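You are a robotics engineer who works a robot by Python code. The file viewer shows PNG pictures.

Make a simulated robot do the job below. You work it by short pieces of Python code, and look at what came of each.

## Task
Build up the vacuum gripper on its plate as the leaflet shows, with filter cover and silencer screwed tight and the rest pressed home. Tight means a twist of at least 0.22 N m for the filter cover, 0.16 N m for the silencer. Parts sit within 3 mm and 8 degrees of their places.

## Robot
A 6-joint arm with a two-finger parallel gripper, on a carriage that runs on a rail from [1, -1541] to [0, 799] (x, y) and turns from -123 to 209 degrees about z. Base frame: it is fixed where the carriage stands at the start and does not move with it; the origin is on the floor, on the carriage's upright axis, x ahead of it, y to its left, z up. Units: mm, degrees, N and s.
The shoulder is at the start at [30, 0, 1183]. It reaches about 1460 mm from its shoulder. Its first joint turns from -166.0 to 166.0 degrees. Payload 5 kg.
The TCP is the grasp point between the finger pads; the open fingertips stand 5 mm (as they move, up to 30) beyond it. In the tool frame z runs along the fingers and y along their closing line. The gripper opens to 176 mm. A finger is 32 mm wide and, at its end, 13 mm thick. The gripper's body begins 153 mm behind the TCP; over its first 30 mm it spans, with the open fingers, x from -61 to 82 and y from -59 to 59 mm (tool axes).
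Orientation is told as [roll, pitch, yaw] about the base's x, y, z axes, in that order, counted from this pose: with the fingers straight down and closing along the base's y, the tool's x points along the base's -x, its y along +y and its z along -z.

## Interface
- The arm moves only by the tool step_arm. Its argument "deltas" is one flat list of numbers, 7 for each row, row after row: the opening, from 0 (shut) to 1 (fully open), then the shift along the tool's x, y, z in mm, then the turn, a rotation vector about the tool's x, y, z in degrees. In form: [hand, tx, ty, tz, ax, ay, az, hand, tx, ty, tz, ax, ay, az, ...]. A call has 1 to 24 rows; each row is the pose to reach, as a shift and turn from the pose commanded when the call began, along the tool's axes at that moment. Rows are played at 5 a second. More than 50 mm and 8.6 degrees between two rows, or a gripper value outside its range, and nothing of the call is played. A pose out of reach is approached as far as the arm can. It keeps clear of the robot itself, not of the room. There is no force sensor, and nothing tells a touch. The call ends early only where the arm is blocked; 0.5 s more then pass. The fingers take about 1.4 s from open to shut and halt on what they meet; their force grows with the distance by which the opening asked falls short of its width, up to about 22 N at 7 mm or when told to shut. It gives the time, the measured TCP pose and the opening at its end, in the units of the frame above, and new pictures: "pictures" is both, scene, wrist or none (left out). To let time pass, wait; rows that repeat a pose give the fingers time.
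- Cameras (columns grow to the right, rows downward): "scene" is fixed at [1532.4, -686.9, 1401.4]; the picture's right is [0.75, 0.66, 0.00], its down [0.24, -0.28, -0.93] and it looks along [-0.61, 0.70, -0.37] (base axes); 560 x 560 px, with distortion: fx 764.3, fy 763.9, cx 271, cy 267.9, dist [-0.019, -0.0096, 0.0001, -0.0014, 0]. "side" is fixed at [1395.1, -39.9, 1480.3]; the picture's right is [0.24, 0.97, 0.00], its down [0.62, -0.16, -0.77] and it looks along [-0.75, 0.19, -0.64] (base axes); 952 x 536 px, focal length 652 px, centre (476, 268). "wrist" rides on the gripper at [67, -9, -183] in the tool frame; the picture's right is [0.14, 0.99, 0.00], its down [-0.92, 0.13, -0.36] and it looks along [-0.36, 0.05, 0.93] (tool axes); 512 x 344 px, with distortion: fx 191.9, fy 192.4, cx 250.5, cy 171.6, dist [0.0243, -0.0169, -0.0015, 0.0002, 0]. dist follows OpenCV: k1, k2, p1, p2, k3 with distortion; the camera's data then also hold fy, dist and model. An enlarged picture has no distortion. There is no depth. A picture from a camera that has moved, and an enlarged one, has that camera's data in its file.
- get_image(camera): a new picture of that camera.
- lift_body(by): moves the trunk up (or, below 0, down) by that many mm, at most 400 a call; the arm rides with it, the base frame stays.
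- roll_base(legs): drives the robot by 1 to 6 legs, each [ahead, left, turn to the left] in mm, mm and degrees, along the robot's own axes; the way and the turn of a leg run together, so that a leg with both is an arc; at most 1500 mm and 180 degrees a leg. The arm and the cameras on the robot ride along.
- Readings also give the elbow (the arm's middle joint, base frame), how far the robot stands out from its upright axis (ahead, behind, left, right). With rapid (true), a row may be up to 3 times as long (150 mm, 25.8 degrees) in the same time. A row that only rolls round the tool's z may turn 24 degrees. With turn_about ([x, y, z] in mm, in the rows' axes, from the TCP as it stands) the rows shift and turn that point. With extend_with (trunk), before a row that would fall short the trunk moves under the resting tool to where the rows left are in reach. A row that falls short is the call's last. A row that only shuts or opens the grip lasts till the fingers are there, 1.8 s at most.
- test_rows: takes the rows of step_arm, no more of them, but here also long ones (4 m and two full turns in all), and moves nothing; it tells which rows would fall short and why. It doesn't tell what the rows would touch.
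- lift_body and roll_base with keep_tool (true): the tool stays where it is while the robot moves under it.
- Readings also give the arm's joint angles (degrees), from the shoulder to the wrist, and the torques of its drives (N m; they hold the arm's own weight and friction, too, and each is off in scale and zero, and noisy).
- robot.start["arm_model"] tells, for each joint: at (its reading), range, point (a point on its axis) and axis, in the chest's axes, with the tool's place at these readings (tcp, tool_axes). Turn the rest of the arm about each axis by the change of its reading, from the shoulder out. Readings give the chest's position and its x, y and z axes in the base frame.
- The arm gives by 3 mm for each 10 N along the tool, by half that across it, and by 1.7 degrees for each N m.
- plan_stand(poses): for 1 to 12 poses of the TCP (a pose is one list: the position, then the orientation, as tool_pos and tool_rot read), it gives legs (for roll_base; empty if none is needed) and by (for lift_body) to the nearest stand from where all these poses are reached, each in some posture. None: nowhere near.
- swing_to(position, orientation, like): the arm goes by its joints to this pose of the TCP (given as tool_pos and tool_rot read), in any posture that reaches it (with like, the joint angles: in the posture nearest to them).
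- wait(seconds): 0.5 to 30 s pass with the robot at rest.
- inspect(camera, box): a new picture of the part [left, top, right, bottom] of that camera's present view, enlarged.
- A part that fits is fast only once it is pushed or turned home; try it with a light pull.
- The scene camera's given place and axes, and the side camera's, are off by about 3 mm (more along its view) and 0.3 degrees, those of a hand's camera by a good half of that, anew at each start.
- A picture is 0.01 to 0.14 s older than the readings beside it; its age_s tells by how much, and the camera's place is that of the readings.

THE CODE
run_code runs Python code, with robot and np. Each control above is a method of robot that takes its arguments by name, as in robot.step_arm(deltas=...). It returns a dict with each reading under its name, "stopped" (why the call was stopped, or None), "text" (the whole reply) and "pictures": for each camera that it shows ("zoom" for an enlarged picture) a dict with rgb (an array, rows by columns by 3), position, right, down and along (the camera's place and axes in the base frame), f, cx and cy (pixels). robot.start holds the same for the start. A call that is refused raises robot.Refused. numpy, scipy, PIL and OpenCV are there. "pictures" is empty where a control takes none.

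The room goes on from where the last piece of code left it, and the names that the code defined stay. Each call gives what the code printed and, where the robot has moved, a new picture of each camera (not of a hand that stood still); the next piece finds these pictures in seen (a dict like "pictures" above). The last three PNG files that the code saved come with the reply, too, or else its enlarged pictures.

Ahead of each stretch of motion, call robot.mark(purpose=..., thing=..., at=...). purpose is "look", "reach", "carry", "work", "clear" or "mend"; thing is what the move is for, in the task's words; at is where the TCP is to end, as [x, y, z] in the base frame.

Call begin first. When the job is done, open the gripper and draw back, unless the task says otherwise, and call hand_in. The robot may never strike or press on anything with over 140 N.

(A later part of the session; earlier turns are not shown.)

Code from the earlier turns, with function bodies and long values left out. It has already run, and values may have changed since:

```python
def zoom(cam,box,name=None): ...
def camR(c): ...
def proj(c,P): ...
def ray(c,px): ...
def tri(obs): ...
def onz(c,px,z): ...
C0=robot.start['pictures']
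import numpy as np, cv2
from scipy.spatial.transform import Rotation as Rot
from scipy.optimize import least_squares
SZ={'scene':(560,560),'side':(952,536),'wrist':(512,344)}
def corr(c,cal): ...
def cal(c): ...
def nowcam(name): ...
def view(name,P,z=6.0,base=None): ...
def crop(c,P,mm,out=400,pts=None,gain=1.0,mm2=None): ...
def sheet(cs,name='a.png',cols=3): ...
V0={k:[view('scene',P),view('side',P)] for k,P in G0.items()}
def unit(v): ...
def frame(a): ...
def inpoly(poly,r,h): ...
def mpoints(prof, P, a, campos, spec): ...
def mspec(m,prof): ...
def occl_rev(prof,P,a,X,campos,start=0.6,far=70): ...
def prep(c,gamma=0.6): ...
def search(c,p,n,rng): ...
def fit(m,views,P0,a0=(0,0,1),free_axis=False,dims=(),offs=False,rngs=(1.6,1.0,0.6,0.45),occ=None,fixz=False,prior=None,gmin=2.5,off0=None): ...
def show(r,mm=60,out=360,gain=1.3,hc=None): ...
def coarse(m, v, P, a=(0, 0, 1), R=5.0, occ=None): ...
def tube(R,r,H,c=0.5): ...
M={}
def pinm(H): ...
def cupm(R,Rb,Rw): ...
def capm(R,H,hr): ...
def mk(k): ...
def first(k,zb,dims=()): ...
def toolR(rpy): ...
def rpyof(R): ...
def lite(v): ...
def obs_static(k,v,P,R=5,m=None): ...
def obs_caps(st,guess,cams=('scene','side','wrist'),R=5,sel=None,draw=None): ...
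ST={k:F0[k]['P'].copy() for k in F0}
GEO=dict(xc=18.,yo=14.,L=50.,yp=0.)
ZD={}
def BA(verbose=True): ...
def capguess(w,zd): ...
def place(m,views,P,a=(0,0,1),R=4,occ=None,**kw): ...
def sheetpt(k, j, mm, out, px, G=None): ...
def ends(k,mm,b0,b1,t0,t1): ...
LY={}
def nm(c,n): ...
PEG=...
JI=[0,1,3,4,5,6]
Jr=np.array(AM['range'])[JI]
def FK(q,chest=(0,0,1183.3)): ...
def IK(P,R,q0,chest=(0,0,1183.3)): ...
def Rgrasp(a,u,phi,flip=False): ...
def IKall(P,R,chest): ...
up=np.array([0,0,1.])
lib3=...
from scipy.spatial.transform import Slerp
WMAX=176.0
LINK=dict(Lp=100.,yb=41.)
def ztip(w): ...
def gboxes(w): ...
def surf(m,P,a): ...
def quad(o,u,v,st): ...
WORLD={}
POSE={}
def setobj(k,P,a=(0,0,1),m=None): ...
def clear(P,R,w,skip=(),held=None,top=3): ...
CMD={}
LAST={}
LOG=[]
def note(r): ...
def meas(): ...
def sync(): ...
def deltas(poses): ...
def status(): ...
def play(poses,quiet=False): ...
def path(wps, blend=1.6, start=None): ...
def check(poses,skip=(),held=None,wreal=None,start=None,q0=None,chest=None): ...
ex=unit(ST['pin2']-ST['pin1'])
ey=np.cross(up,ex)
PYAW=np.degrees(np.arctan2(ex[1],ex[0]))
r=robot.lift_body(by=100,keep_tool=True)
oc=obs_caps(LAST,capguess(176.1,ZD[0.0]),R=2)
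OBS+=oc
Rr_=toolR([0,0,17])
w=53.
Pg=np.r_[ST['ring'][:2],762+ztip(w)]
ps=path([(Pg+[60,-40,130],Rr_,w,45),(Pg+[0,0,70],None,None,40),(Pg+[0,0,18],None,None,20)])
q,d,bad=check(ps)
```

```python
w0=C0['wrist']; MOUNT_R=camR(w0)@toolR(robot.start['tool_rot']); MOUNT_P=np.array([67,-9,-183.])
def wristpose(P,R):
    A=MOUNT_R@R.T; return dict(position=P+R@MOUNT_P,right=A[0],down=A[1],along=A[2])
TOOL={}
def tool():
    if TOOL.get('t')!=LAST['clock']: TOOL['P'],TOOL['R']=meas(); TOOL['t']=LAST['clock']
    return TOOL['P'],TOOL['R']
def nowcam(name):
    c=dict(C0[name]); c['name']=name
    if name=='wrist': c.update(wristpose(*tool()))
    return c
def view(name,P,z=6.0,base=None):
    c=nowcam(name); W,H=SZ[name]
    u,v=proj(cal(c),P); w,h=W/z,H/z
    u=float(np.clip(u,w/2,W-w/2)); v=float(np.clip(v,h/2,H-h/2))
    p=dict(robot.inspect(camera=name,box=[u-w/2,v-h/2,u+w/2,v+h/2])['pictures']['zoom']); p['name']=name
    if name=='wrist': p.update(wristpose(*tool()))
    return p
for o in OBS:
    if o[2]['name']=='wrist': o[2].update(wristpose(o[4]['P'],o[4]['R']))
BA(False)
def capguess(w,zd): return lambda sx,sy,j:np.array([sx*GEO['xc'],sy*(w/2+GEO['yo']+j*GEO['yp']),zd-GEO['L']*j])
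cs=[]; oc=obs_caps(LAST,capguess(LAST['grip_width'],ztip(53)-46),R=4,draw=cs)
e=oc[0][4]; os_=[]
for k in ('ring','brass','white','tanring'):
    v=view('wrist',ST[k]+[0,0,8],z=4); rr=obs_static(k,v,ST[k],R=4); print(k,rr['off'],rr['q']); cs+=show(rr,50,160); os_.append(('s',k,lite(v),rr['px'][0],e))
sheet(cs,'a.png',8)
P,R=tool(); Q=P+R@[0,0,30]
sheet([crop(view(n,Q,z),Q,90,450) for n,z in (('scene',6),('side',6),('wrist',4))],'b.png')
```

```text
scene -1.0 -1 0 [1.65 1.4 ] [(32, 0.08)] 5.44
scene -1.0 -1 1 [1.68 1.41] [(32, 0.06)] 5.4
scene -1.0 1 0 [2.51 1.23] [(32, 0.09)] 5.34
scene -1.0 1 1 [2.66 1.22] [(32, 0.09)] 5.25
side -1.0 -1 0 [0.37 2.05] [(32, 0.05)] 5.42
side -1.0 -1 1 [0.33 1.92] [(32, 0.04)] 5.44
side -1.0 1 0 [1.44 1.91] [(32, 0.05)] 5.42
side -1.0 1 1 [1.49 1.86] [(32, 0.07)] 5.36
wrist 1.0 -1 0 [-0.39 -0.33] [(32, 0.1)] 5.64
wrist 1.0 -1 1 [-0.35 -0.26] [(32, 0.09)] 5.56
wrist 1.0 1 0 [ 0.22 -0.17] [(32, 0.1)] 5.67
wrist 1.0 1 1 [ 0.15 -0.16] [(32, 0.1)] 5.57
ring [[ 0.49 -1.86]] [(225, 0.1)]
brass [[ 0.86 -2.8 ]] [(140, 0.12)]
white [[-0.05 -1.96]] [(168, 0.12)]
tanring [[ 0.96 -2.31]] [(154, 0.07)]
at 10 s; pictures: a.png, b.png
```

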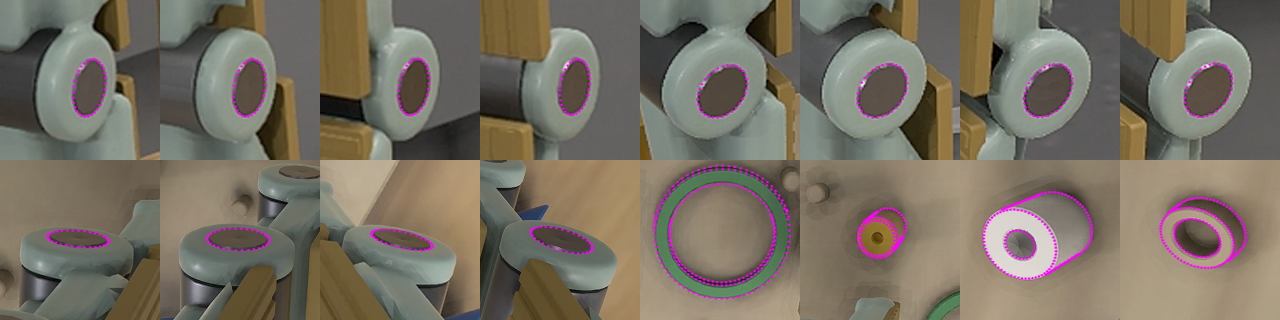

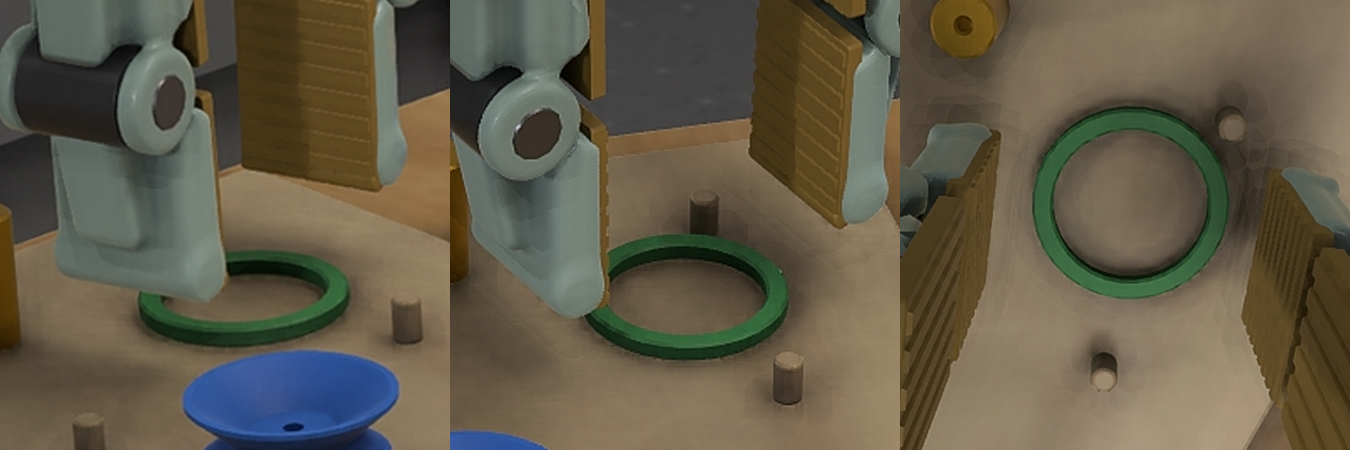

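```python
OBS+=oc+os_; ZD[LAST['clock']]=ztip(53)-46
BA()
print({k:ST[k] for k in ('ring','brass','white','boss1','postA','postF')})
def capT(oc,w,zd):
    # tool pose from caps seen by the fixed cameras; zd, width from the wrist camera
    e=oc[0][4]
    def f(x):
        R=Rot.from_rotvec(np.radians(x[3:6])).as_matrix()@e['R']; P=e['P']+x[:3]; out=[]
        for _,(sx,sy,j),c,px,_e in oc:
            p=capguess(w+x[6],zd+x[7])(sx,sy,j); cc=cal(c); Q=e['P']+e['R']@p if c['name']=='wrist' else P+R@p
            out.append((proj(cc,Q)-px)/(cc['f']/((Q-cc['position'])@cc['along']))/0.1)
        return np.r_[np.ravel(out),x/np.array([2,2,2,.15,.15,.15,2,1])]
    x=least_squares(f,np.zeros(8),loss='soft_l1').x
    return e['P']+x[:3],Rot.from_rotvec(np.radians(x[3:6])).as_matrix()@e['R'],w+x[6],zd+x[7]
P,R,w,zd=capT(oc,LAST['grip_width'],ZD[LAST['clock']]); print(P,rpyof(R),w,zd)
TOOL.update(P=P,R=R)
Q=P+R@[0,w/2,26]; cs=[]
for n in ('scene','side','wrist'):
    pts=[([P+R@[sx*16,w/2,z] for sx in (-1,1) for z in (zd+46,zd+44,zd+42)],(255,0,0))]
    cs.append(crop(view(n,Q),Q,50,450,pts,1.3))
sheet(cs,'a.png')
```

```text
scene [ 0.13 -0.11  0.02  3.29  0.44  4.15] sd [0.02 0.03 0.03 0.81 1.7  1.22]
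side [ 0.09  0.    0.07  5.53 -1.03 -3.15] sd [0.02 0.04 0.03 0.77 1.42 1.37]
wrist [-0.05  0.07 -0.05 -3.56  0.55  0.92] sd [0.05 0.03 0.02 0.2  0.68 1.7 ]
geo [17.1  18.1  49.96  1.25] {'plate': (array([799.08]), array([1.84])), 'table': (array([749.13]), array([1.88])), 'tray': (array([760.83]), array([1.85]))}
0.0 176.1 [-0.01  0.01  0.1  -0.1   0.17  0.41] [-40.23  -0.25   0.01]
5.9 176.1 [ 0.01 -0.03  0.04 -0.35 -0.45 -0.1 ] [-40.18  -0.2   -0.01]
10.1 52.1 [-0.06 -0.06  0.01  0.4   0.17 -0.32] [-14.91   0.46  -0.1 ]
rms 0.10452251503789471 [('yellow', 'wrist', array([-0.03, -0.87]))]
sd boss1 [0.4  0.43] sd ring [0.36 0.38]
{'ring': array([323.55, 273.25, 760.83]), 'brass': array([299.55, 228.19, 760.83]), 'white': array([360.83, 160.16, 760.83]), 'boss1': array([884.06, 211.28, 799.08]), 'postA': array([831.9 , 146.22, 799.08]), 'postF': array([1040.52,  284.97,  799.08])}
[324.1  271.87 809.03] [-0.16  0.13 17.15] 52.49991037134268 -14.985375780936096
at 10 s; pictures: a.png
```

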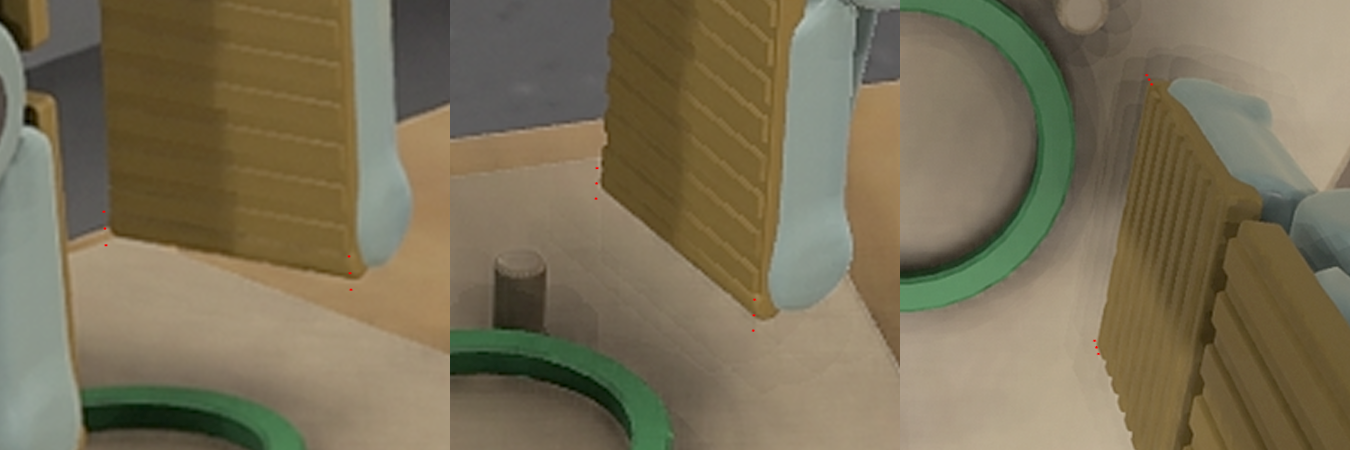

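```python
lib4=r'''
def zcap(w): return ztip(w)-45.1
TRUE=[]
def caps(draw=None,R=2.5,add=False):
    import io,contextlib
    TOOL.clear(); w=LAST['grip_width']+0.3
    with contextlib.redirect_stdout(io.StringIO()): oc=obs_caps(LAST,capguess(w,zcap(w)),R=R,draw=draw)
    for it in range(3):
        P,Rm,w2,zd=capT(oc,w,zcap(w)); e=oc[0][4]; er=[]
        for _,(sx,sy,j),c,px,_e in oc:
            p=capguess(w2,zd)(sx,sy,j); cc=cal(c); Q=e['P']+e['R']@p if c['name']=='wrist' else P+Rm@p
            er.append(np.linalg.norm(proj(cc,Q)-px)/(cc['f']/((Q-cc['position'])@cc['along'])))
        keep=[o for o,x in zip(oc,er) if x<0.7]
        if len(keep)==len(oc) or len(keep)<3: break
        oc=keep
    TOOL.update(P=P,R=Rm,t=LAST['clock'],w=w2,zd=zd,oc=oc)
    Pm,Rr=meas(); print('caps',[sum(o[2]['name']==n for o in oc) for n in SZ],'err',round(float(np.mean(er)),2),'tool',P,rpyof(Rm),'-read',P-Pm,'-cmd',P-CMD['P'],np.degrees(Rot.from_matrix(Rm@CMD['R'].T).as_rotvec()),'w %.2f zd %.2f'%(w2,zd))
    if add: OBS.extend(oc); ZD[LAST['clock']]=zd
    return P,Rm
def logtrue(): TRUE.append([CMD['P'].copy(),CMD['R'].copy(),TOOL['P'].copy(),TOOL['R'].copy()])
def rebase():
    c=np.mean([t[0] for t in TRUE],0)
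    def f(x):
        G=Rot.from_rotvec(np.radians(x[3:]))
        return np.concatenate([np.r_[(G.apply(t[0]-c)+c+x[:3]-t[2])/0.5,np.degrees((G*Rot.from_matrix(t[1]@t[3].T)).as_rotvec())/0.12] for t in TRUE])
    x=least_squares(f,np.zeros(6)).x; G=Rot.from_rotvec(np.radians(x[3:]))
    for t in TRUE: t[0]=G.apply(t[0]-c)+c+x[:3]; t[1]=G.as_matrix()@t[1]
    CMD['P']=G.apply(CMD['P']-c)+c+x[:3]; CMD['R']=G.as_matrix()@CMD['R']
    print('rebase',x,'left',TRUE[-1][2]-TRUE[-1][0])
def fingocc(w=None):
    P,R=tool(); w=w or TOOL.get('w',LAST['grip_width']); B=gboxes(w)
    def occ(X,cp):
        o=(X-P)@R; d=(cp-X)@R; d/=np.linalg.norm(d,axis=1,keepdims=True); hit=np.zeros(len(X),bool)
        for c,e,n in B:
            if n=='wrist' or (n.startswith('body') and np.linalg.norm(cp-P)<260): continue
            e=e+0.4; inv=1/np.where(abs(d)<1e-9,1e-9,d); t1=(c-e-o)*inv; t2=(c+e-o)*inv
            tn=np.minimum(t1,t2).max(1); tf=np.maximum(t1,t2).min(1); hit|=(tf>np.maximum(tn,0))&(tn<np.linalg.norm(cp-X,axis=1))
        return hit
    return occ
def occall(skip=(),near=None,fingers=True):
    fo=fingocc() if fingers else None
    def occ(X,cp):
        h=fo(X,cp) if fo else np.zeros(len(X),bool); c=X.mean(0); d=unit(cp-c)
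        for k,(P,a) in POSE.items():
            if k in skip or k.startswith('peg'): continue
            pr=np.array(mk(k)['prof'](mk(k)['d'])); mid=P+a*pr[:,1].max()/2; t=(mid-c)@d
            if t<-40 or t>170 or np.linalg.norm(mid-c-t*d)>75: continue
            h|=occl_rev(pr+np.c_[np.where(pr[:,0]>0.7*pr[:,0].max(),0.4,0),np.zeros(len(pr))],P,a,X,cp,start=0.3,far=max(t,0)+50)
        return h
    return occ
def locate(k,P,a=(0,0,1),cams=('scene','side'),R=3,free=True,name=None,mm=60,out=360,zw=4,skip=(),**kw):
    m=mk(k); P=np.array(P,float); a=unit(a); H=np.array(m['prof'](m['d']))[:,1].max()
    vs=[view(n,P+a*H/2,zw if n=='wrist' else 6) for n in cams]; occ=occall(skip=(k,)+tuple(skip))
    r=place(m,vs,P,a,R=R,occ=occ,free_axis=free,**kw) if R>0 else fit(m,vs,P,a,occ=occ,free_axis=free,**kw)
    print(k,'at',r['P'],'tilt',np.degrees(r['a'][:2]) if r['a'][2]>.9 else r['a'].round(3).tolist(),r['q'])
    r['pics']=show(r,mm,out)
    if name: sheet(r['pics'],name)
    return r
def grip(w): play([(CMD['P'],CMD['R'],w)])
'''
exec(lib4)
for k in ST:
    if k!='boss2': setobj(k,ST[k])
ex=unit(ST['pin2']-ST['pin1']); ey=np.cross(up,ex); PYAW=np.degrees(np.arctan2(ex[1],ex[0]))
ST['boss2']=2*ST['pinG']-ST['boss1']; setobj('boss2',ST['boss2'])
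ZT,ZTR,ZP=ST['gauge'][2],ST['ring'][2],ST['pinG'][2]
for k in LY:
    r=place(mk(k),V0[k],LY[k]['P']+[-1,0,-1],LY[k]['a'],R=3,free_axis=True); LY[k]=r; setobj(k,r['P'],r['a']); print(k,r['P'],r['a'].round(3).tolist(),r['q'])
for i,P in enumerate(PEG): PEG[i]=P+[-1.5,0,ZTR-P[2]]; setobj('peg%d'%i,PEG[i],m=M['peg'])
WORLD['tray'][:,2]=ZTR; WORLD['table'][:,2]=ZT; WORLD['plate']=quad(ST['pinG']-125*ex-78*ey,250*ex,156*ey,4)
caps(); logtrue(); rebase()
Rr_=toolR([0,0,17]); Pg=np.r_[ST['ring'][:2],ZTR+30.1+0.15]
ps=path([(Pg+[0,0,8],Rr_,None,10),(Pg,None,None,5)])
check(ps,skip=('tray','ring'))
robot.mark(purpose='reach',thing='green sealing ring',at=Pg.tolist())
play(ps); cs=[]; P,R=caps()
print('tip above tray',P[2]-30.1-ZTR)
Q=P+R@[0,0,27]; sheet([crop(view(n,Q,z),Q,80,450) for n,z in (('scene',6),('side',6),('wrist',4))],'a.png')
```

```text
blue3 [413.92  83.1  758.41] [0.025, -0.92, 0.391] [(204, 0.07), (278, 0.11)]
blue4 [331.09 331.68 756.81] [-0.003, 0.89, 0.455] [(228, 0.11), (236, 0.11)]
red2 [514.7   55.79 755.9 ] [-0.956, -0.289, 0.056] [(123, 0.13), (133, 0.1)]
sp6 [564.33  83.84 756.99] [0.005, -1.0, -0.01] [(180, 0.11), (183, 0.09)]
cover [493.37 340.48 756.1 ] [-0.003, 0.319, 0.948] [(260, 0.08), (282, 0.06)]
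caps [4, 4, 4] err 0.06 tool [324.2  271.86 809.01] [-0.16  0.01 17.17] -read [ 0.7  -0.04 -0.29] -cmd [-1.02 -1.54 -0.76] [-0.16 -0.04  0.17] w 52.52 zd -15.00
rebase [-1.02 -1.54 -0.76 -0.16 -0.04  0.17] left [0. 0. 0.]
5 rows; q min [-56.  55. 134.   0. -11.  38.] max [-56.  57. 135.   1. -10.  39.] step [0. 1. 0. 0. 0. 1.]  
  clear [(7.6, 'peg1', 'finger', 2), (12.2, 'table', 'finger', 4), (12.4, 'blue4', 'finger', 3), (14.3, 'brass', 'finger', 2), (26.1, 'peg2', 'finger', 4)]
t 11.4 pos [324.6 273.4 791.8] rot [-0.1, 0.1, 17.2] w 52.1 | off cmd [1.05 0.15 0.72] [-0.12  0.07  0.2 ] | q [-55.8, 57.1, 0.0, 134.0, 0.4, -11.2, 38.3] tq [-1.68, -58.84, -7.6, 2.21, 0.3, 0.34, 0.86] stopped: None
caps [4, 4, 4] err 0.05 tool [323.81 273.34 791.5 ] [-0.11  0.01 17.2 ] -read [-0.79 -0.06 -0.3 ] -cmd [0.26 0.09 0.41] [-0.11 -0.02  0.2 ] w 52.52 zd -15.01
tip above tray 0.5629719600940462
at 11 s; pictures: scene, wrist, side, a.png
```

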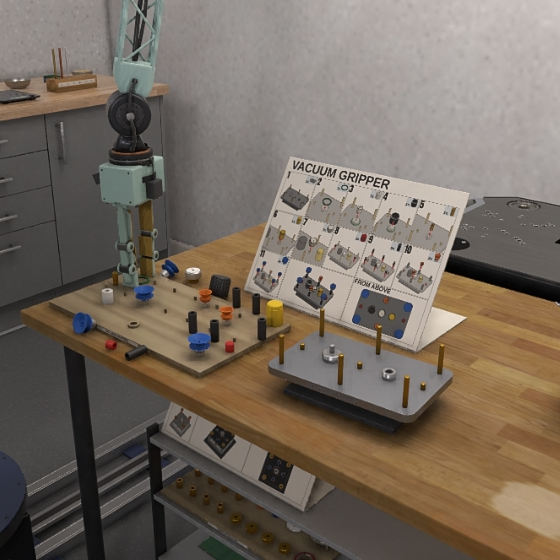

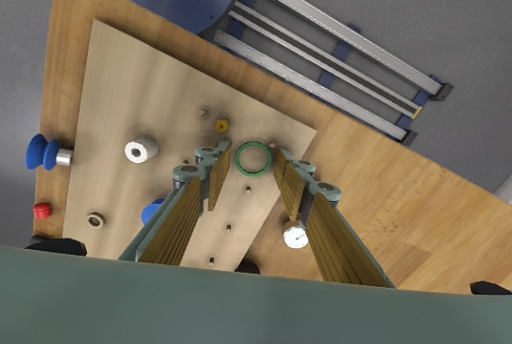

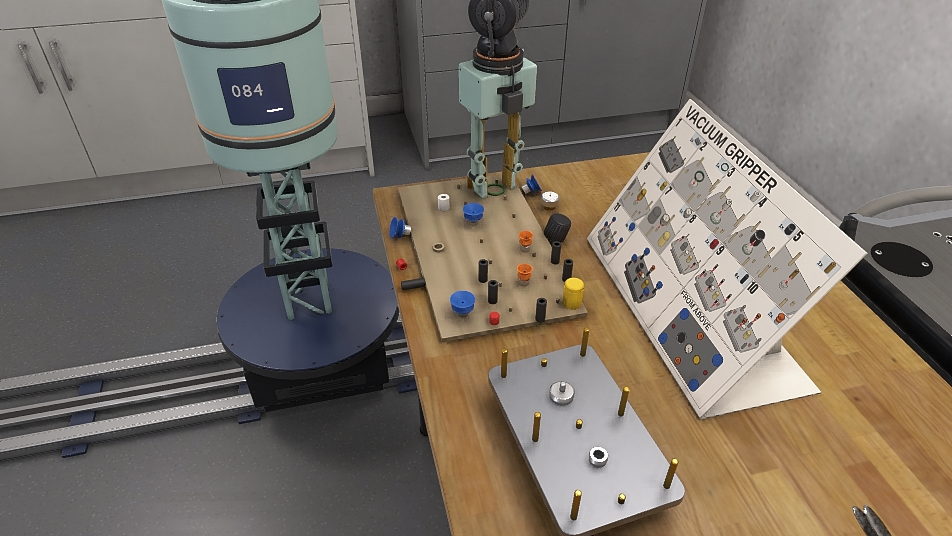

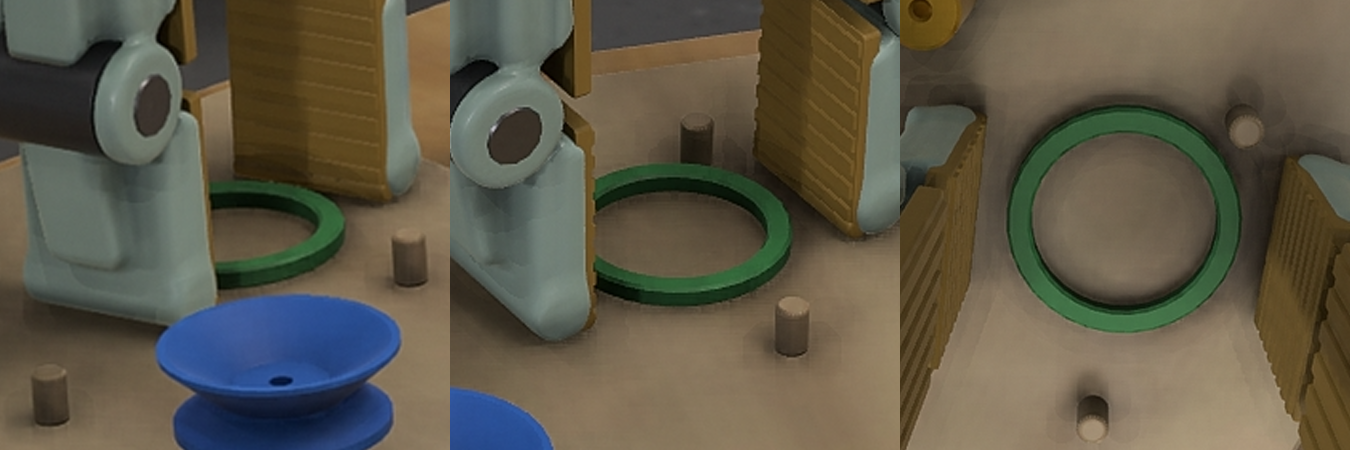

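```python
logtrue()
grip(34); caps()
r=locate('ring',ST['ring'],cams=('scene','side','wrist'),R=2,name='a.png',mm=70,out=420)
def inhand(r):
    P,R=tool(); p=R.T@(r['P']-P); a=R.T@r['a']; print('in hand',p,a.round(4).tolist()); return p,a
HP,HA=inhand(r)
```

```text
t 12.3 pos [324.6 273.5 791.9] rot [-0.1, -0.1, 16.8] w 42.2 | off cmd [1.05 0.25 0.82] [-0.07 -0.12 -0.2 ] | q [-55.8, 57.1, 0.0, 134.0, 0.2, -11.1, 38.9] tq [-0.23, -59.81, -6.67, 2.79, 0.36, 0.31, 0.58] stopped: None
caps [4, 4, 4] err 0.04 tool [323.96 273.36 791.58] [-0.11 -0.06 16.77] -read [-0.64 -0.14 -0.32] -cmd [0.41 0.11 0.5 ] [-0.09 -0.09 -0.23] w 40.92 zd -15.07
ring at [323.92 273.18 761.33] tilt [ 0.19 -0.01] [(93, 0.12), (132, 0.08), (193, 0.11)]
in hand [ 0.13 -0.1  30.25] [-0.0042, -0.003, -1.0]
at 12 s; pictures: scene, wrist, side, a.png
```

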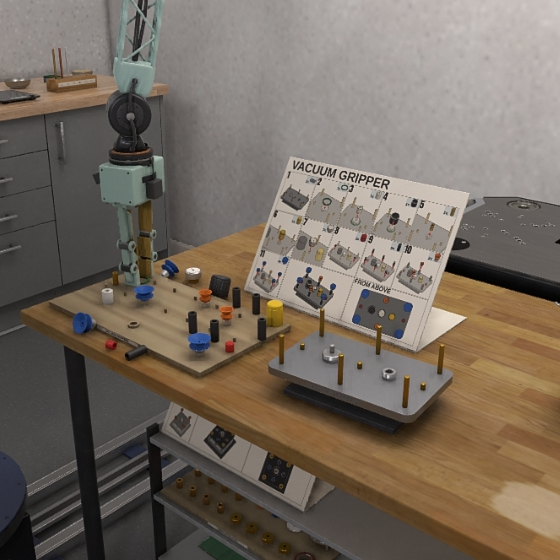

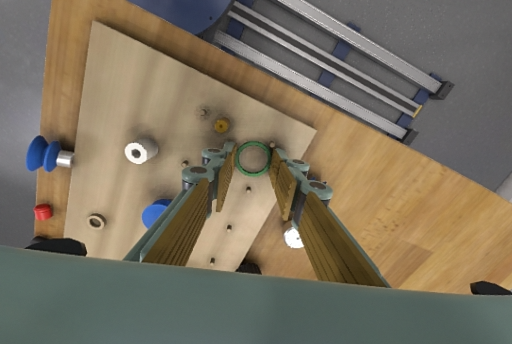

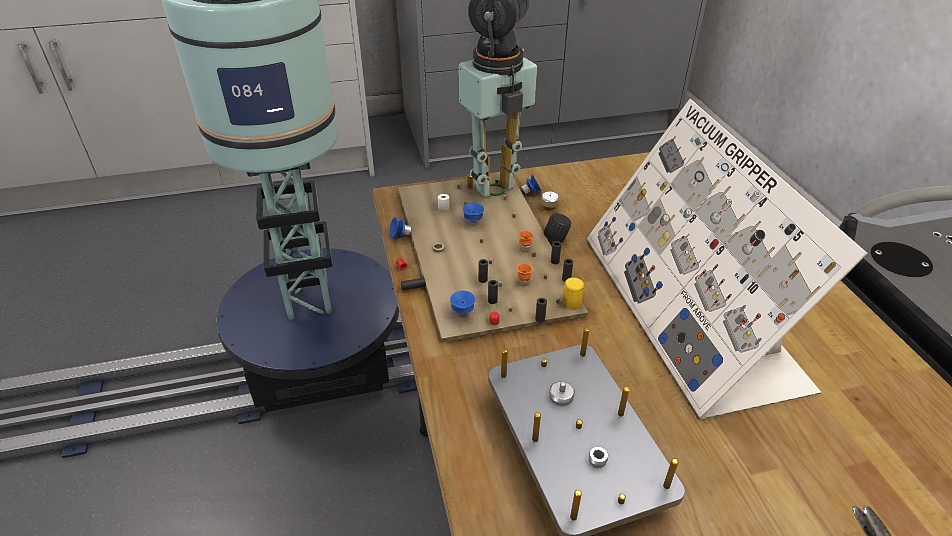

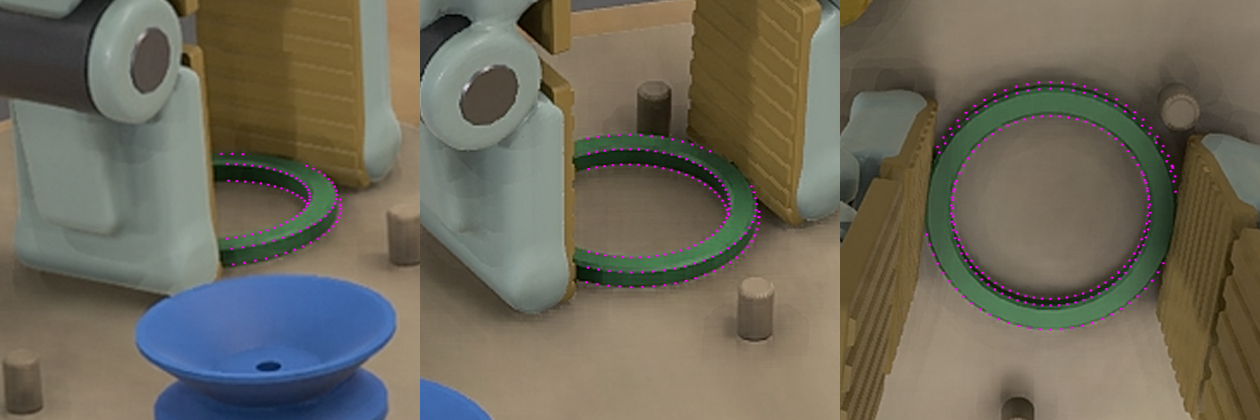

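```python
rr=fit(M['ring'],r['views']+V0['ring'][:0],r['P'],r['a'],dims=('R','r','H'),occ=occall(('ring',)),rngs=(1,.7,.5)); print(rr['P'],rr['d'],rr['q'])
def holdspec(k,HP,HA):
    pr=np.array(mk(k)['prof'](mk(k)['d'])); return (HP,HA,pr[:,0].max(),pr[:,1].max())
def toolfor(B,R,HP): return np.array(B,float)-R@HP
def take(k): WORLD.pop(k,None); POSE.pop(k,None)
take('ring')
R1=toolR([0,0,10]); Ph=toolfor(ST['boss1']+[0,0,17],R1,HP); P0=CMD['P']
ps=path([(P0+[0,0,15],None,None,12),(P0+[0,0,70],None,None,30),(P0+[70,-8,115],None,None,45),(np.r_[Ph[:2]+[-50,5],910],R1,None,45),(Ph+[0,0,35],None,None,35),(Ph,None,None,15)])
q,d,bad=check(ps,skip=('tray','boss1'),held=holdspec('ring',HP,HA),wreal=42)
robot.mark(purpose='carry',thing='green sealing ring',at=toolfor(ST['boss1'],R1,HP).tolist())
play(ps); P,R=caps(add=True)
r=locate('ring',P+R@HP,R@HA,cams=('scene','side','wrist'),R=2,name='a.png',mm=70,out=420)
```

```text
[323.9  273.15 761.36] {'R': np.float64(21.434664893218518), 'r': np.float64(16.52420965801972), 'H': np.float64(3.0063478433425233), 'c': 0.5} [(94, 0.13), (132, 0.07), (196, 0.05)]
21 rows; q min [-56.  45.  78.  -0. -11.  13.] max [-23.  64. 136.   0.  39.  39.] step [3. 3. 6. 0. 4. 3.]  
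  clear [(-0.5, 'peg1', 'held', 0), (13.5, 'table', 'held', 0), (14.3, 'brass', 'finger', 0), (15.2, 'peg3', 'held', 0), (16.7, 'blue4', 'finger', 0)]
t 16.9 pos [884.3 210.2 846.2] rot [0.1, -0.2, 10.1] w 42.2 | off cmd [ 0.14 -1.2  -0.13] [ 0.13 -0.18  0.1 ] | q [-23.3, 64.2, 0.0, 77.7, 0.2, 38.0, 13.2] tq [-0.79, -81.75, -6.63, -16.02, 0.34, 0.58, 0.75] stopped: None
caps [4, 4, 4] err 0.08 tool [884.69 210.59 846.15] [ 0.07 -0.13 10.03] -read [ 0.39  0.39 -0.05] -cmd [ 0.52 -0.81 -0.19] [ 0.09 -0.12  0.03] w 40.91 zd -15.06
ring at [884.62 210.49 815.99] tilt [ 0.03 -0.33] [(74, 0.11), (128, 0.06), (197, 0.1)]
at 17 s; pictures: scene, wrist, side, a.png
```

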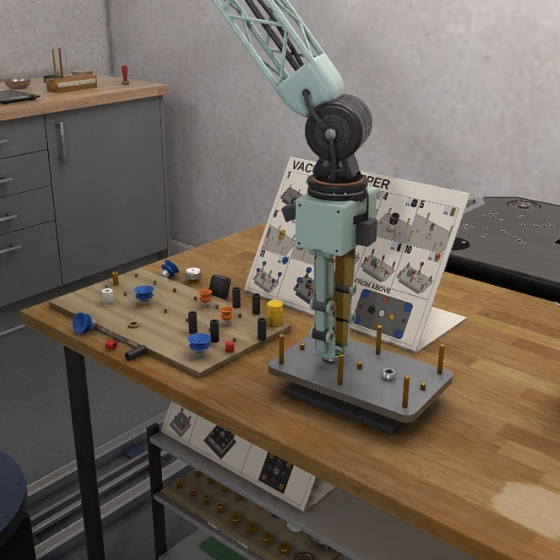

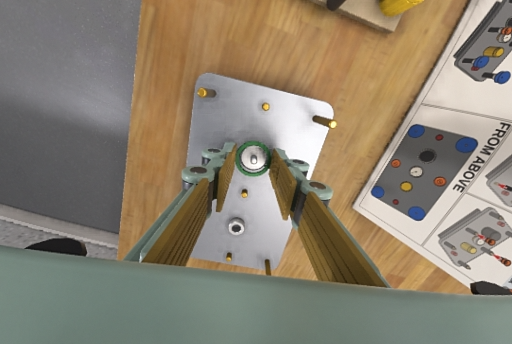

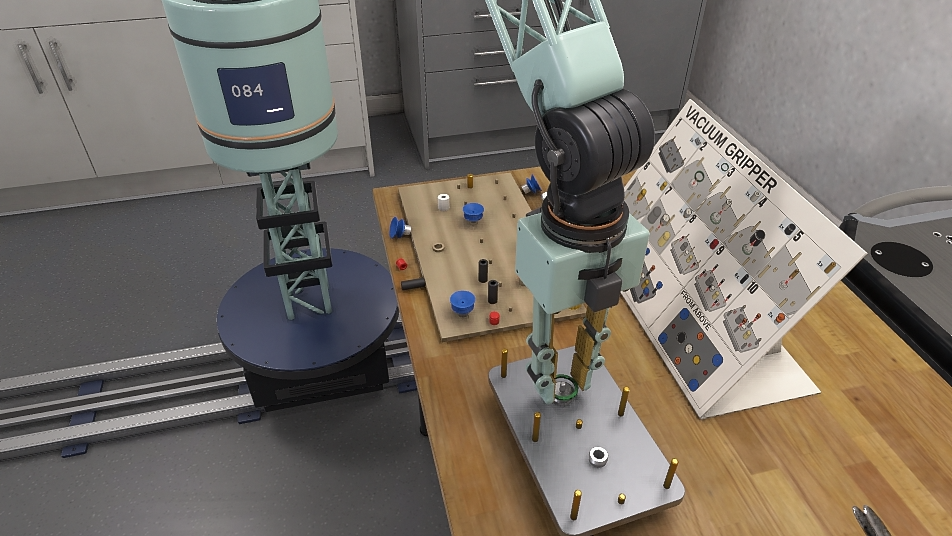

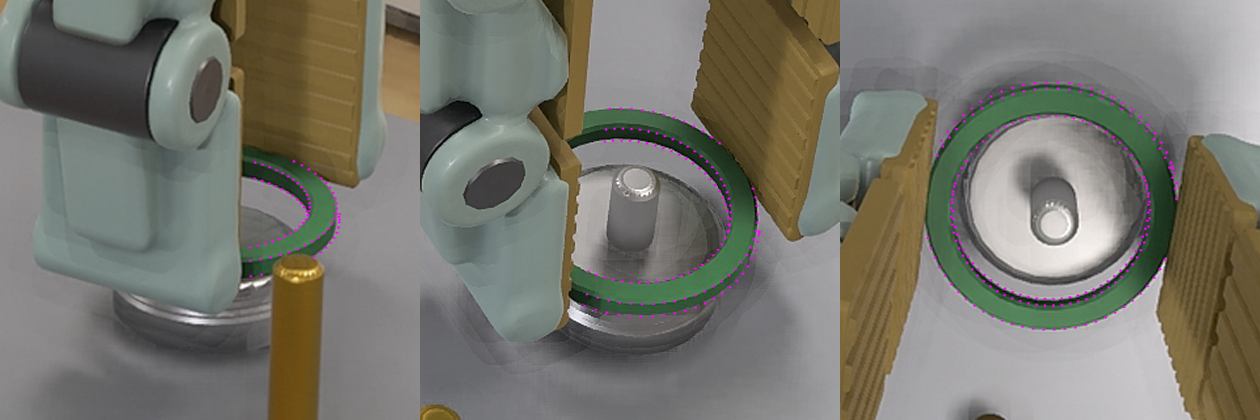

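```python
e=TOOL['oc'][0][4]; TOOL.update(P=e['P'],R=e['R']); cs=[]
for k in ('postA','postB','pin1','pinG','pin2'):
    v=view('wrist',ST[k]+[0,0,mk(k)['d']['H']/2],z=4); rr=obs_static(k,v,ST[k],R=3); print(k,rr['off'],rr['q']); cs+=show(rr,50,160); OBS.append(('s',k,lite(v),rr['px'][0],e))
BA(); sheet(cs,'a.png',5)
# plate pattern
NOM={'postA':(-110,-60),'postB':(-110,60),'postC':(0,-60),'postD':(0,60),'postE':(110,-60),'postF':(110,60),'pin1':(-110,0),'pinG':(0,0),'pin2':(110,0),'boss1':(-52,0),'boss2':(52,0)}
ex=unit(ST['pin2']-ST['pin1']); ey=np.cross(up,ex)
for k in NOM: print(k,ST[k],(ST[k]-ST['pinG'])@np.c_[ex,ey])
P,R=caps()
r=locate('ring',P+R@HP,R@HA,cams=('scene','side','wrist'),R=0)
b=fit(pinm(13),r['views'][1:],ST['boss1']+[0,0,11.9],rngs=(1,.7,.5)); print('boss pin',b['P'],b['q'])
b2=place(M['boss2'],V0['boss2'],2*ST['pinG']-ST['boss1'],R=1,dims=('R','r','H','Rt')); print('boss2',b2['P'],(b2['P']-ST['pinG'])@np.c_[ex,ey],b2['d'])
sheet(show(b,30,400)+show(b2,36,400),'b.png',4)
```

```text
postA [[-0.44 -0.48]] [(180, 0.07)]
postB [[-0.5  -0.47]] [(180, 0.08)]
pin1 [[-0.4  -0.35]] [(82, 0.03)]
pinG [[-0.32 -0.06]] [(83, 0.07)]
pin2 [[-0.31  0.25]] [(82, 0.07)]
scene [ 0.13 -0.11  0.01  3.05  0.4   4.77] sd [0.02 0.03 0.02 0.69 1.7  1.03]
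side [ 0.08  0.    0.06  5.34 -1.04 -2.65] sd [0.02 0.03 0.03 0.6  1.41 1.27]
wrist [-0.07  0.06 -0.06 -3.56  0.63  1.01] sd [0.04 0.03 0.02 0.18 0.67 1.7 ]
geo [17.1  17.9  49.93  1.23] {'plate': (array([799.19]), array([1.83])), 'table': (array([749.26]), array([1.87])), 'tray': (array([760.97]), array([1.84]))}
0.0 176.1 [-0.02 -0.01  0.1  -0.17  0.15  0.43] [-40.23   0.04   0.02]
5.9 176.1 [ 0.   -0.03  0.04 -0.43 -0.46 -0.09] [-40.19   0.07  -0.  ]
10.1 52.1 [-0.06 -0.08  0.01  0.46 -0.05 -0.23] [-14.93   0.83  -0.09]
16.9 42.2 [-0.02  0.09 -0.06  0.11  0.25 -0.11] [-15.16  -0.94  -0.04]
rms 0.0993976505890783 [('yellow', 'wrist', array([-0.03, -0.87]))]
sd boss1 [0.29 0.32] sd ring [0.33 0.34]
postA [831.63 146.05 799.19] [-109.96  -59.94]
postB [821.1  265.46 799.19] [-109.97   59.94]
postC [941.26 155.69 799.19] [  0.09 -59.96]
postD [930.69 275.09 799.19] [ 0.04 59.9 ]
postE [1050.75  165.32  799.19] [110.   -59.98]
postF [1040.24  284.67  799.19] [110.02  59.83]
pin1 [826.39 205.75 799.19] [-109.94   -0.01]
pinG [935.91 215.41 799.19] [0. 0.]
pin2 [1045.41  225.05  799.19] [109.93  -0.01]
boss1 [883.85 211.05 799.19] [-52.24   0.23]
boss2 [988.17 219.99 799.08] [52.46 -0.02]
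caps [4, 4, 4] err 0.08 tool [884.46 210.35 846.15] [ 0.11 -0.1  10.08] -read [ 0.16  0.15 -0.05] -cmd [ 0.29 -1.05 -0.18] [ 0.12 -0.08  0.08] w 41.23 zd -15.19
ring at [884.32 210.27 816.03] tilt [-0.02 -0.37] [(73, 0.08), (131, 0.07), (198, 0.09)]
boss pin [884.21 210.81 811.75] [(84, 0.06), (83, 0.08)]
boss2 [987.4  220.12 799.55] [51.71  0.17] {'R': np.float64(11.232716509801282), 'H': np.float64(10.932762930129455), 'r': np.float64(6.227180014900548), 'Rt': np.float64(10.413238000405718)}
at 17 s; pictures: a.png, b.png
```

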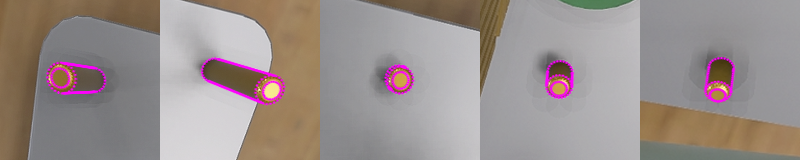

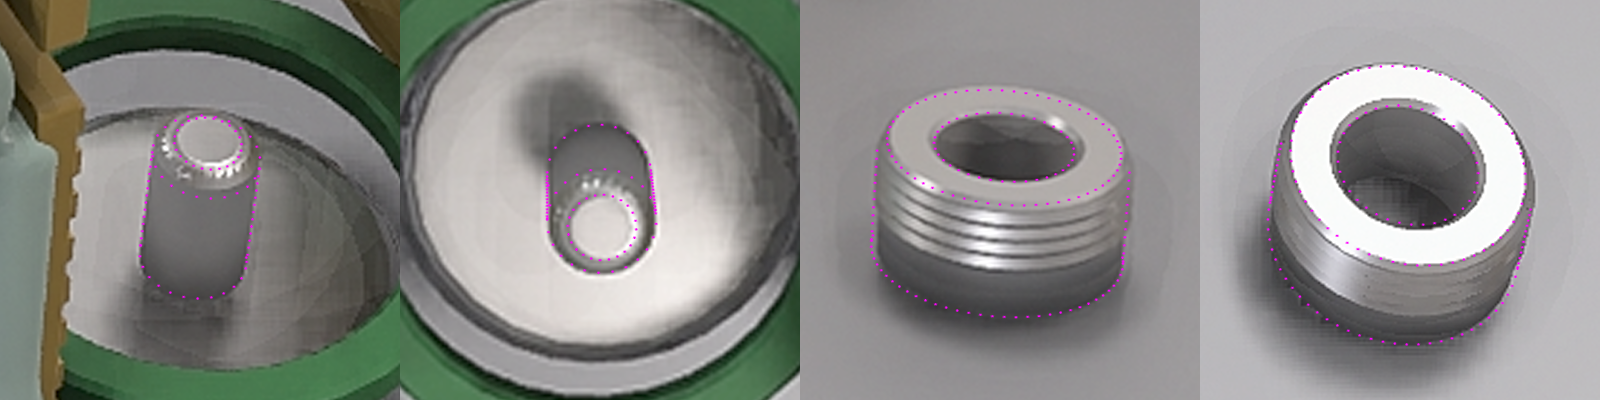

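```python
def setplate(c,yaw):
    global ex,ey,PYAW,ZP
    PYAW=yaw; ex=np.array([np.cos(np.radians(yaw)),np.sin(np.radians(yaw)),0]); ey=np.cross(up,ex); ZP=c[2]
    for k,(a,b) in NOM.items(): ST[k]=c+a*ex+b*ey; setobj(k,ST[k])
    WORLD['plate']=quad(c-125*ex-78*ey,250*ex,156*ey,4)
setplate(np.mean([ST[k] for k in NOM if 'boss' not in k],0),np.degrees(np.arctan2(ex[1],ex[0])))
ZT,ZTR=ST['gauge'][2],ST['ring'][2]
for k in ST:
    if k not in NOM and k!='ring': setobj(k,ST[k])
logtrue()
d=ST['boss1']-r['P']; print(d); P0=CMD['P']; dxy=np.r_[d[:2],0]
ps=path([(P0+dxy+[0,0,-2],None,None,2),(P0+dxy+[0,0,d[2]-1.5],None,None,3)],blend=1.0)
play(ps); P,R=caps()
r=locate('ring',P+R@HP,R@HA,cams=('scene','side','wrist'),R=2,name='a.png',mm=70,out=420); print(r['P']-ST['boss1']); inhand(r)
```

```text
[ -0.19   0.55 -16.84]
t 18.6 pos [884.6 211.8 830.5] rot [0.1, -0.2, 10.1] w 42.2 | off cmd [ 0.63 -0.15  2.51] [ 0.13 -0.18  0.1 ] | q [-23.4, 65.4, 0.0, 77.3, 0.2, 37.3, 13.3] tq [-2.06, -78.54, -6.85, -15.97, 0.22, 0.53, 0.77] stopped: None
caps [4, 4, 4] err 0.07 tool [884.02 211.04 829.67] [ 0.09 -0.14 10.08] -read [-0.58 -0.76 -0.83] -cmd [ 0.05 -0.91  1.68] [ 0.11 -0.12  0.08] w 41.26 zd -15.17
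ring at [883.83 210.87 799.77] tilt [ 0.58 -0.14] [(25, 0.15), (53, 0.16), (112, 0.08)]
[-0.3   0.05  0.58]
in hand [ 0.3  -0.18 29.9 ] [-0.012, -0.0026, -0.9999]
at 19 s; pictures: scene, wrist, side, a.png
```

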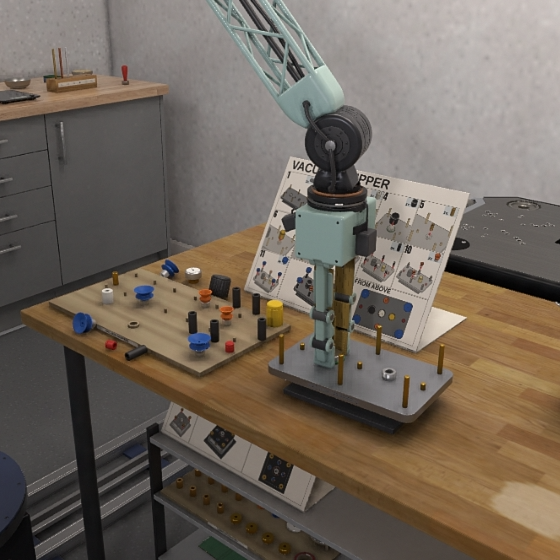

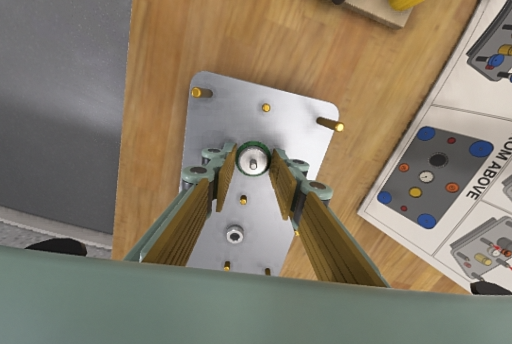

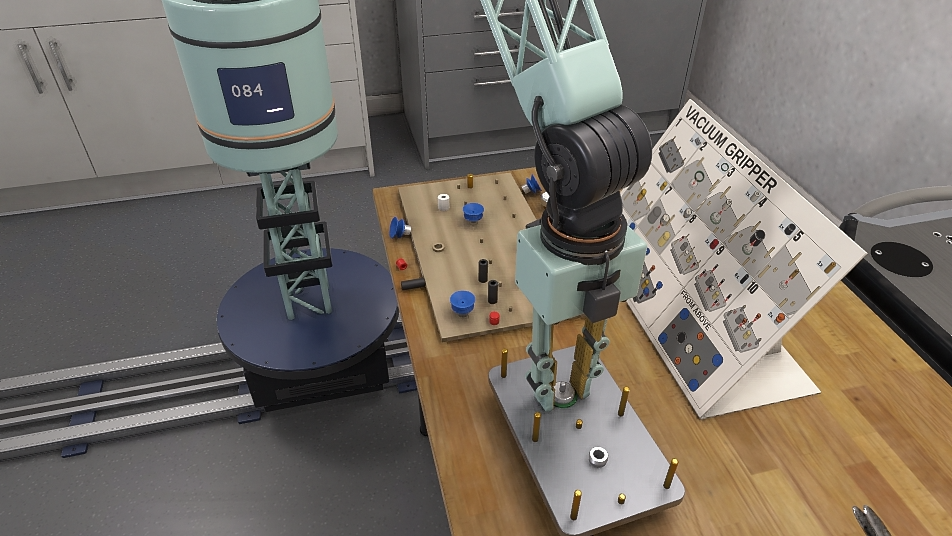

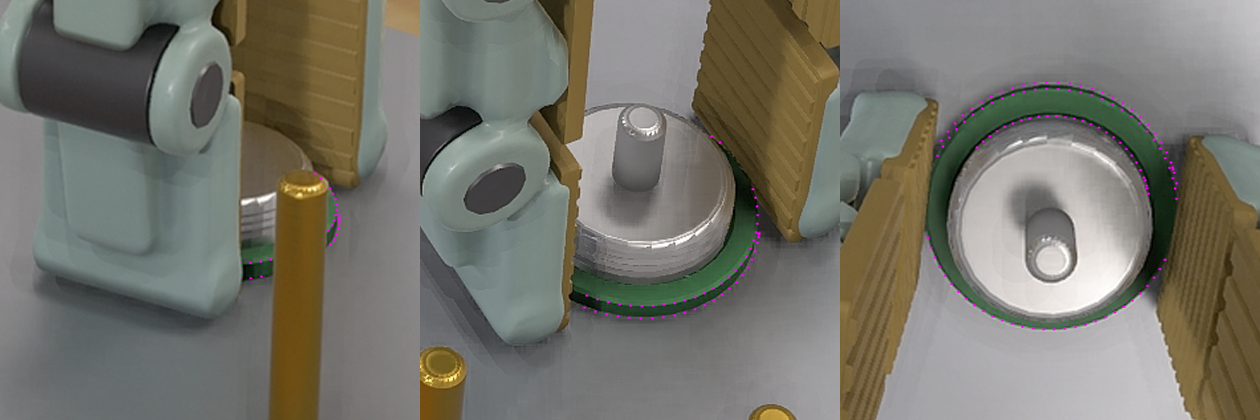

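```python
robot.mark(purpose='work',thing='green sealing ring',at=(P).tolist())
P0=CMD['P'].copy()
play([(P0+[0,0,-1.5],CMD['R'],34),(P0+[0,0,-3],CMD['R'],34)]); P,R=caps()
r=locate('ring',P+R@HP,R@HA,cams=('scene','side','wrist'),R=0); print(r['P']-ST['boss1']); inhand(r); cs=r['pics']
play([(P0+[0,0,0.5],CMD['R'],34),(P0+[0,0,3.0],CMD['R'],34)]); P,R=caps()
r=locate('ring',P+R@HP,R@HA,cams=('scene','side','wrist'),R=0); print(r['P']-ST['boss1']); inhand(r); sheet(cs+r['pics'],'a.png')
```

```text
t 19.2 pos [884.6 211.8 830.5] rot [0.1, -0.2, 10.1] w 42.2 | off cmd [ 0.63 -0.15  5.51] [ 0.13 -0.18  0.1 ] | q [-23.4, 65.5, 0.0, 77.2, 0.1, 37.3, 13.3] tq [0.18, -73.3, -5.78, -14.52, 0.25, 0.26, 0.78] stopped: None
caps [4, 4, 4] err 0.06 tool [884.02 211.05 829.66] [ 0.04 -0.15 10.06] -read [-0.58 -0.75 -0.84] -cmd [ 0.05 -0.9   4.67] [ 0.06 -0.14  0.06] w 41.25 zd -15.17
ring at [883.83 210.86 799.76] tilt [ 0.6  -0.11] [(25, 0.16), (53, 0.17), (111, 0.08)]
[-0.3   0.04  0.57]
in hand [ 0.3  -0.17 29.9 ] [-0.0126, -0.0031, -0.9999]
t 20.0 pos [883.6 211.  832.7] rot [0.2, -0.2, 10.1] w 42.2 | off cmd [-0.37 -0.95  1.71] [ 0.23 -0.16  0.1 ] | q [-23.4, 65.2, 0.0, 77.4, 0.2, 37.2, 13.2] tq [-0.1, -80.12, -6.13, -15.63, 0.39, 0.42, 0.73] stopped: None
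caps [4, 4, 4] err 0.07 tool [883.82 211.06 831.91] [ 0.17 -0.08 10.06] -read [ 0.22  0.06 -0.79] -cmd [-0.16 -0.89  0.92] [ 0.18 -0.05  0.06] w 41.25 zd -15.17
ring at [883.69 210.98 801.7 ] tilt [ 0.01 -0.06] [(25, 0.11), (62, 0.06), (118, 0.07)]
[-0.44  0.15  2.51]
in hand [ 0.18 -0.15 30.21] [-0.0014, 0.0019, -1.0]
at 20 s; pictures: scene, wrist, side, a.png
```

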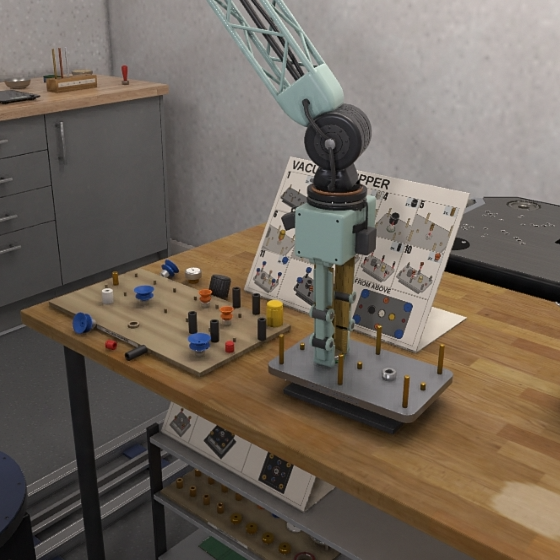

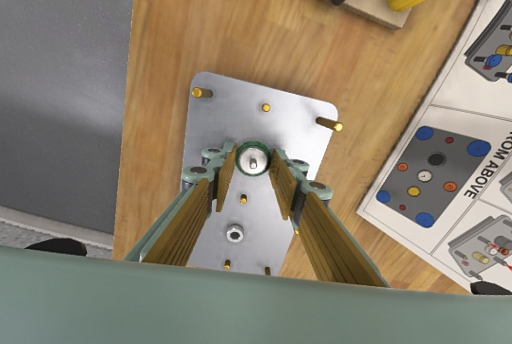

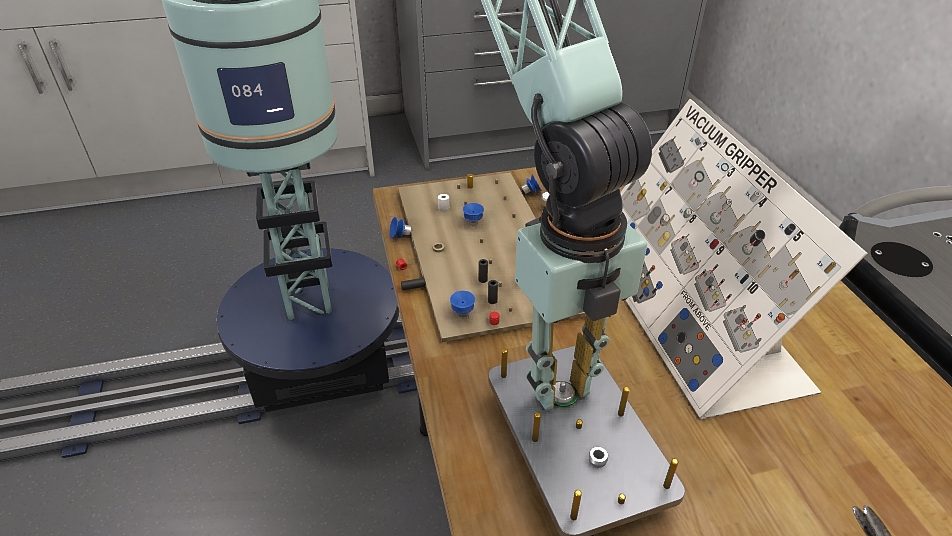

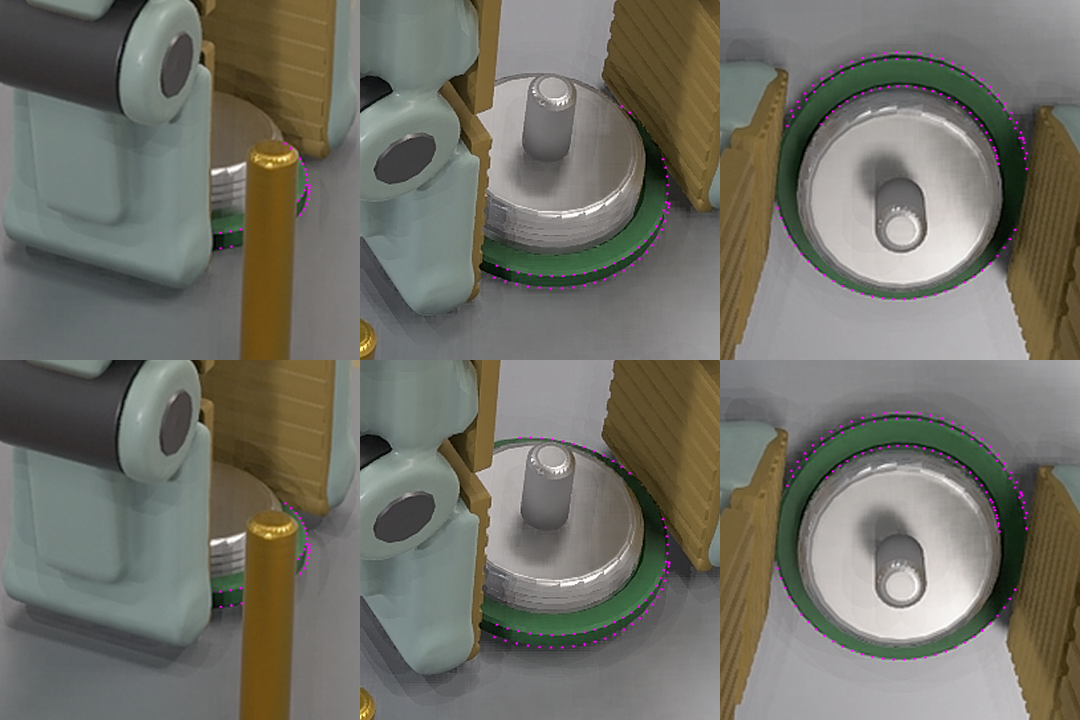

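```python
Rc=CMD['R']; Pz=np.r_[CMD['P'][:2],829.3]
play([(Pz,Rc,34)],quiet=True)
play([(Pz,Rc,47)],quiet=True)
ps=[(Pz+[0,0,6],Rc,47),(Pz+[0,0,7],Rc,36),(Pz+[0,0,7],Rc,36),(Pz+[0,0,4.5],Rc,36),(Pz+[0,0,1.5],Rc,36),(Pz+[0,0,-1.5],Rc,36)]
play(ps); P,R=caps(); print('tip above plate',P[2]-30.5-ZP)
r=locate('ring',ST['boss1']+[0,0,.4],cams=('scene','side','wrist'),R=0,name='a.png',mm=70,out=420); print(r['P']-ST['boss1'])
```

```text
t 22.6 pos [883.6 210.8 833.1] rot [0.1, -0.2, 10.1] w 35.7 | off cmd [-0.37 -1.15  5.3 ] [ 0.13 -0.18  0.1 ] | q [-23.4, 65.2, 0.0, 77.2, 0.1, 37.4, 13.3] tq [-1.4, -70.38, -7.08, -13.93, 0.23, -0.37, 0.73] stopped: None
caps [4, 4, 4] err 0.07 tool [884.11 210.96 833.08] [ 0.08 -0.08 10.04] -read [ 0.51  0.16 -0.02] -cmd [ 0.14 -1.    5.28] [ 0.09 -0.07  0.04] w 36.09 zd -15.32
tip above plate 3.386673651887122
ring at [883.69 210.89 799.87] tilt [ 1.17 -0.47] [(22, 0.17), (44, 0.17), (96, 0.08)]
[-0.44  0.07  0.68]
at 23 s; pictures: scene, wrist, side, a.png
```

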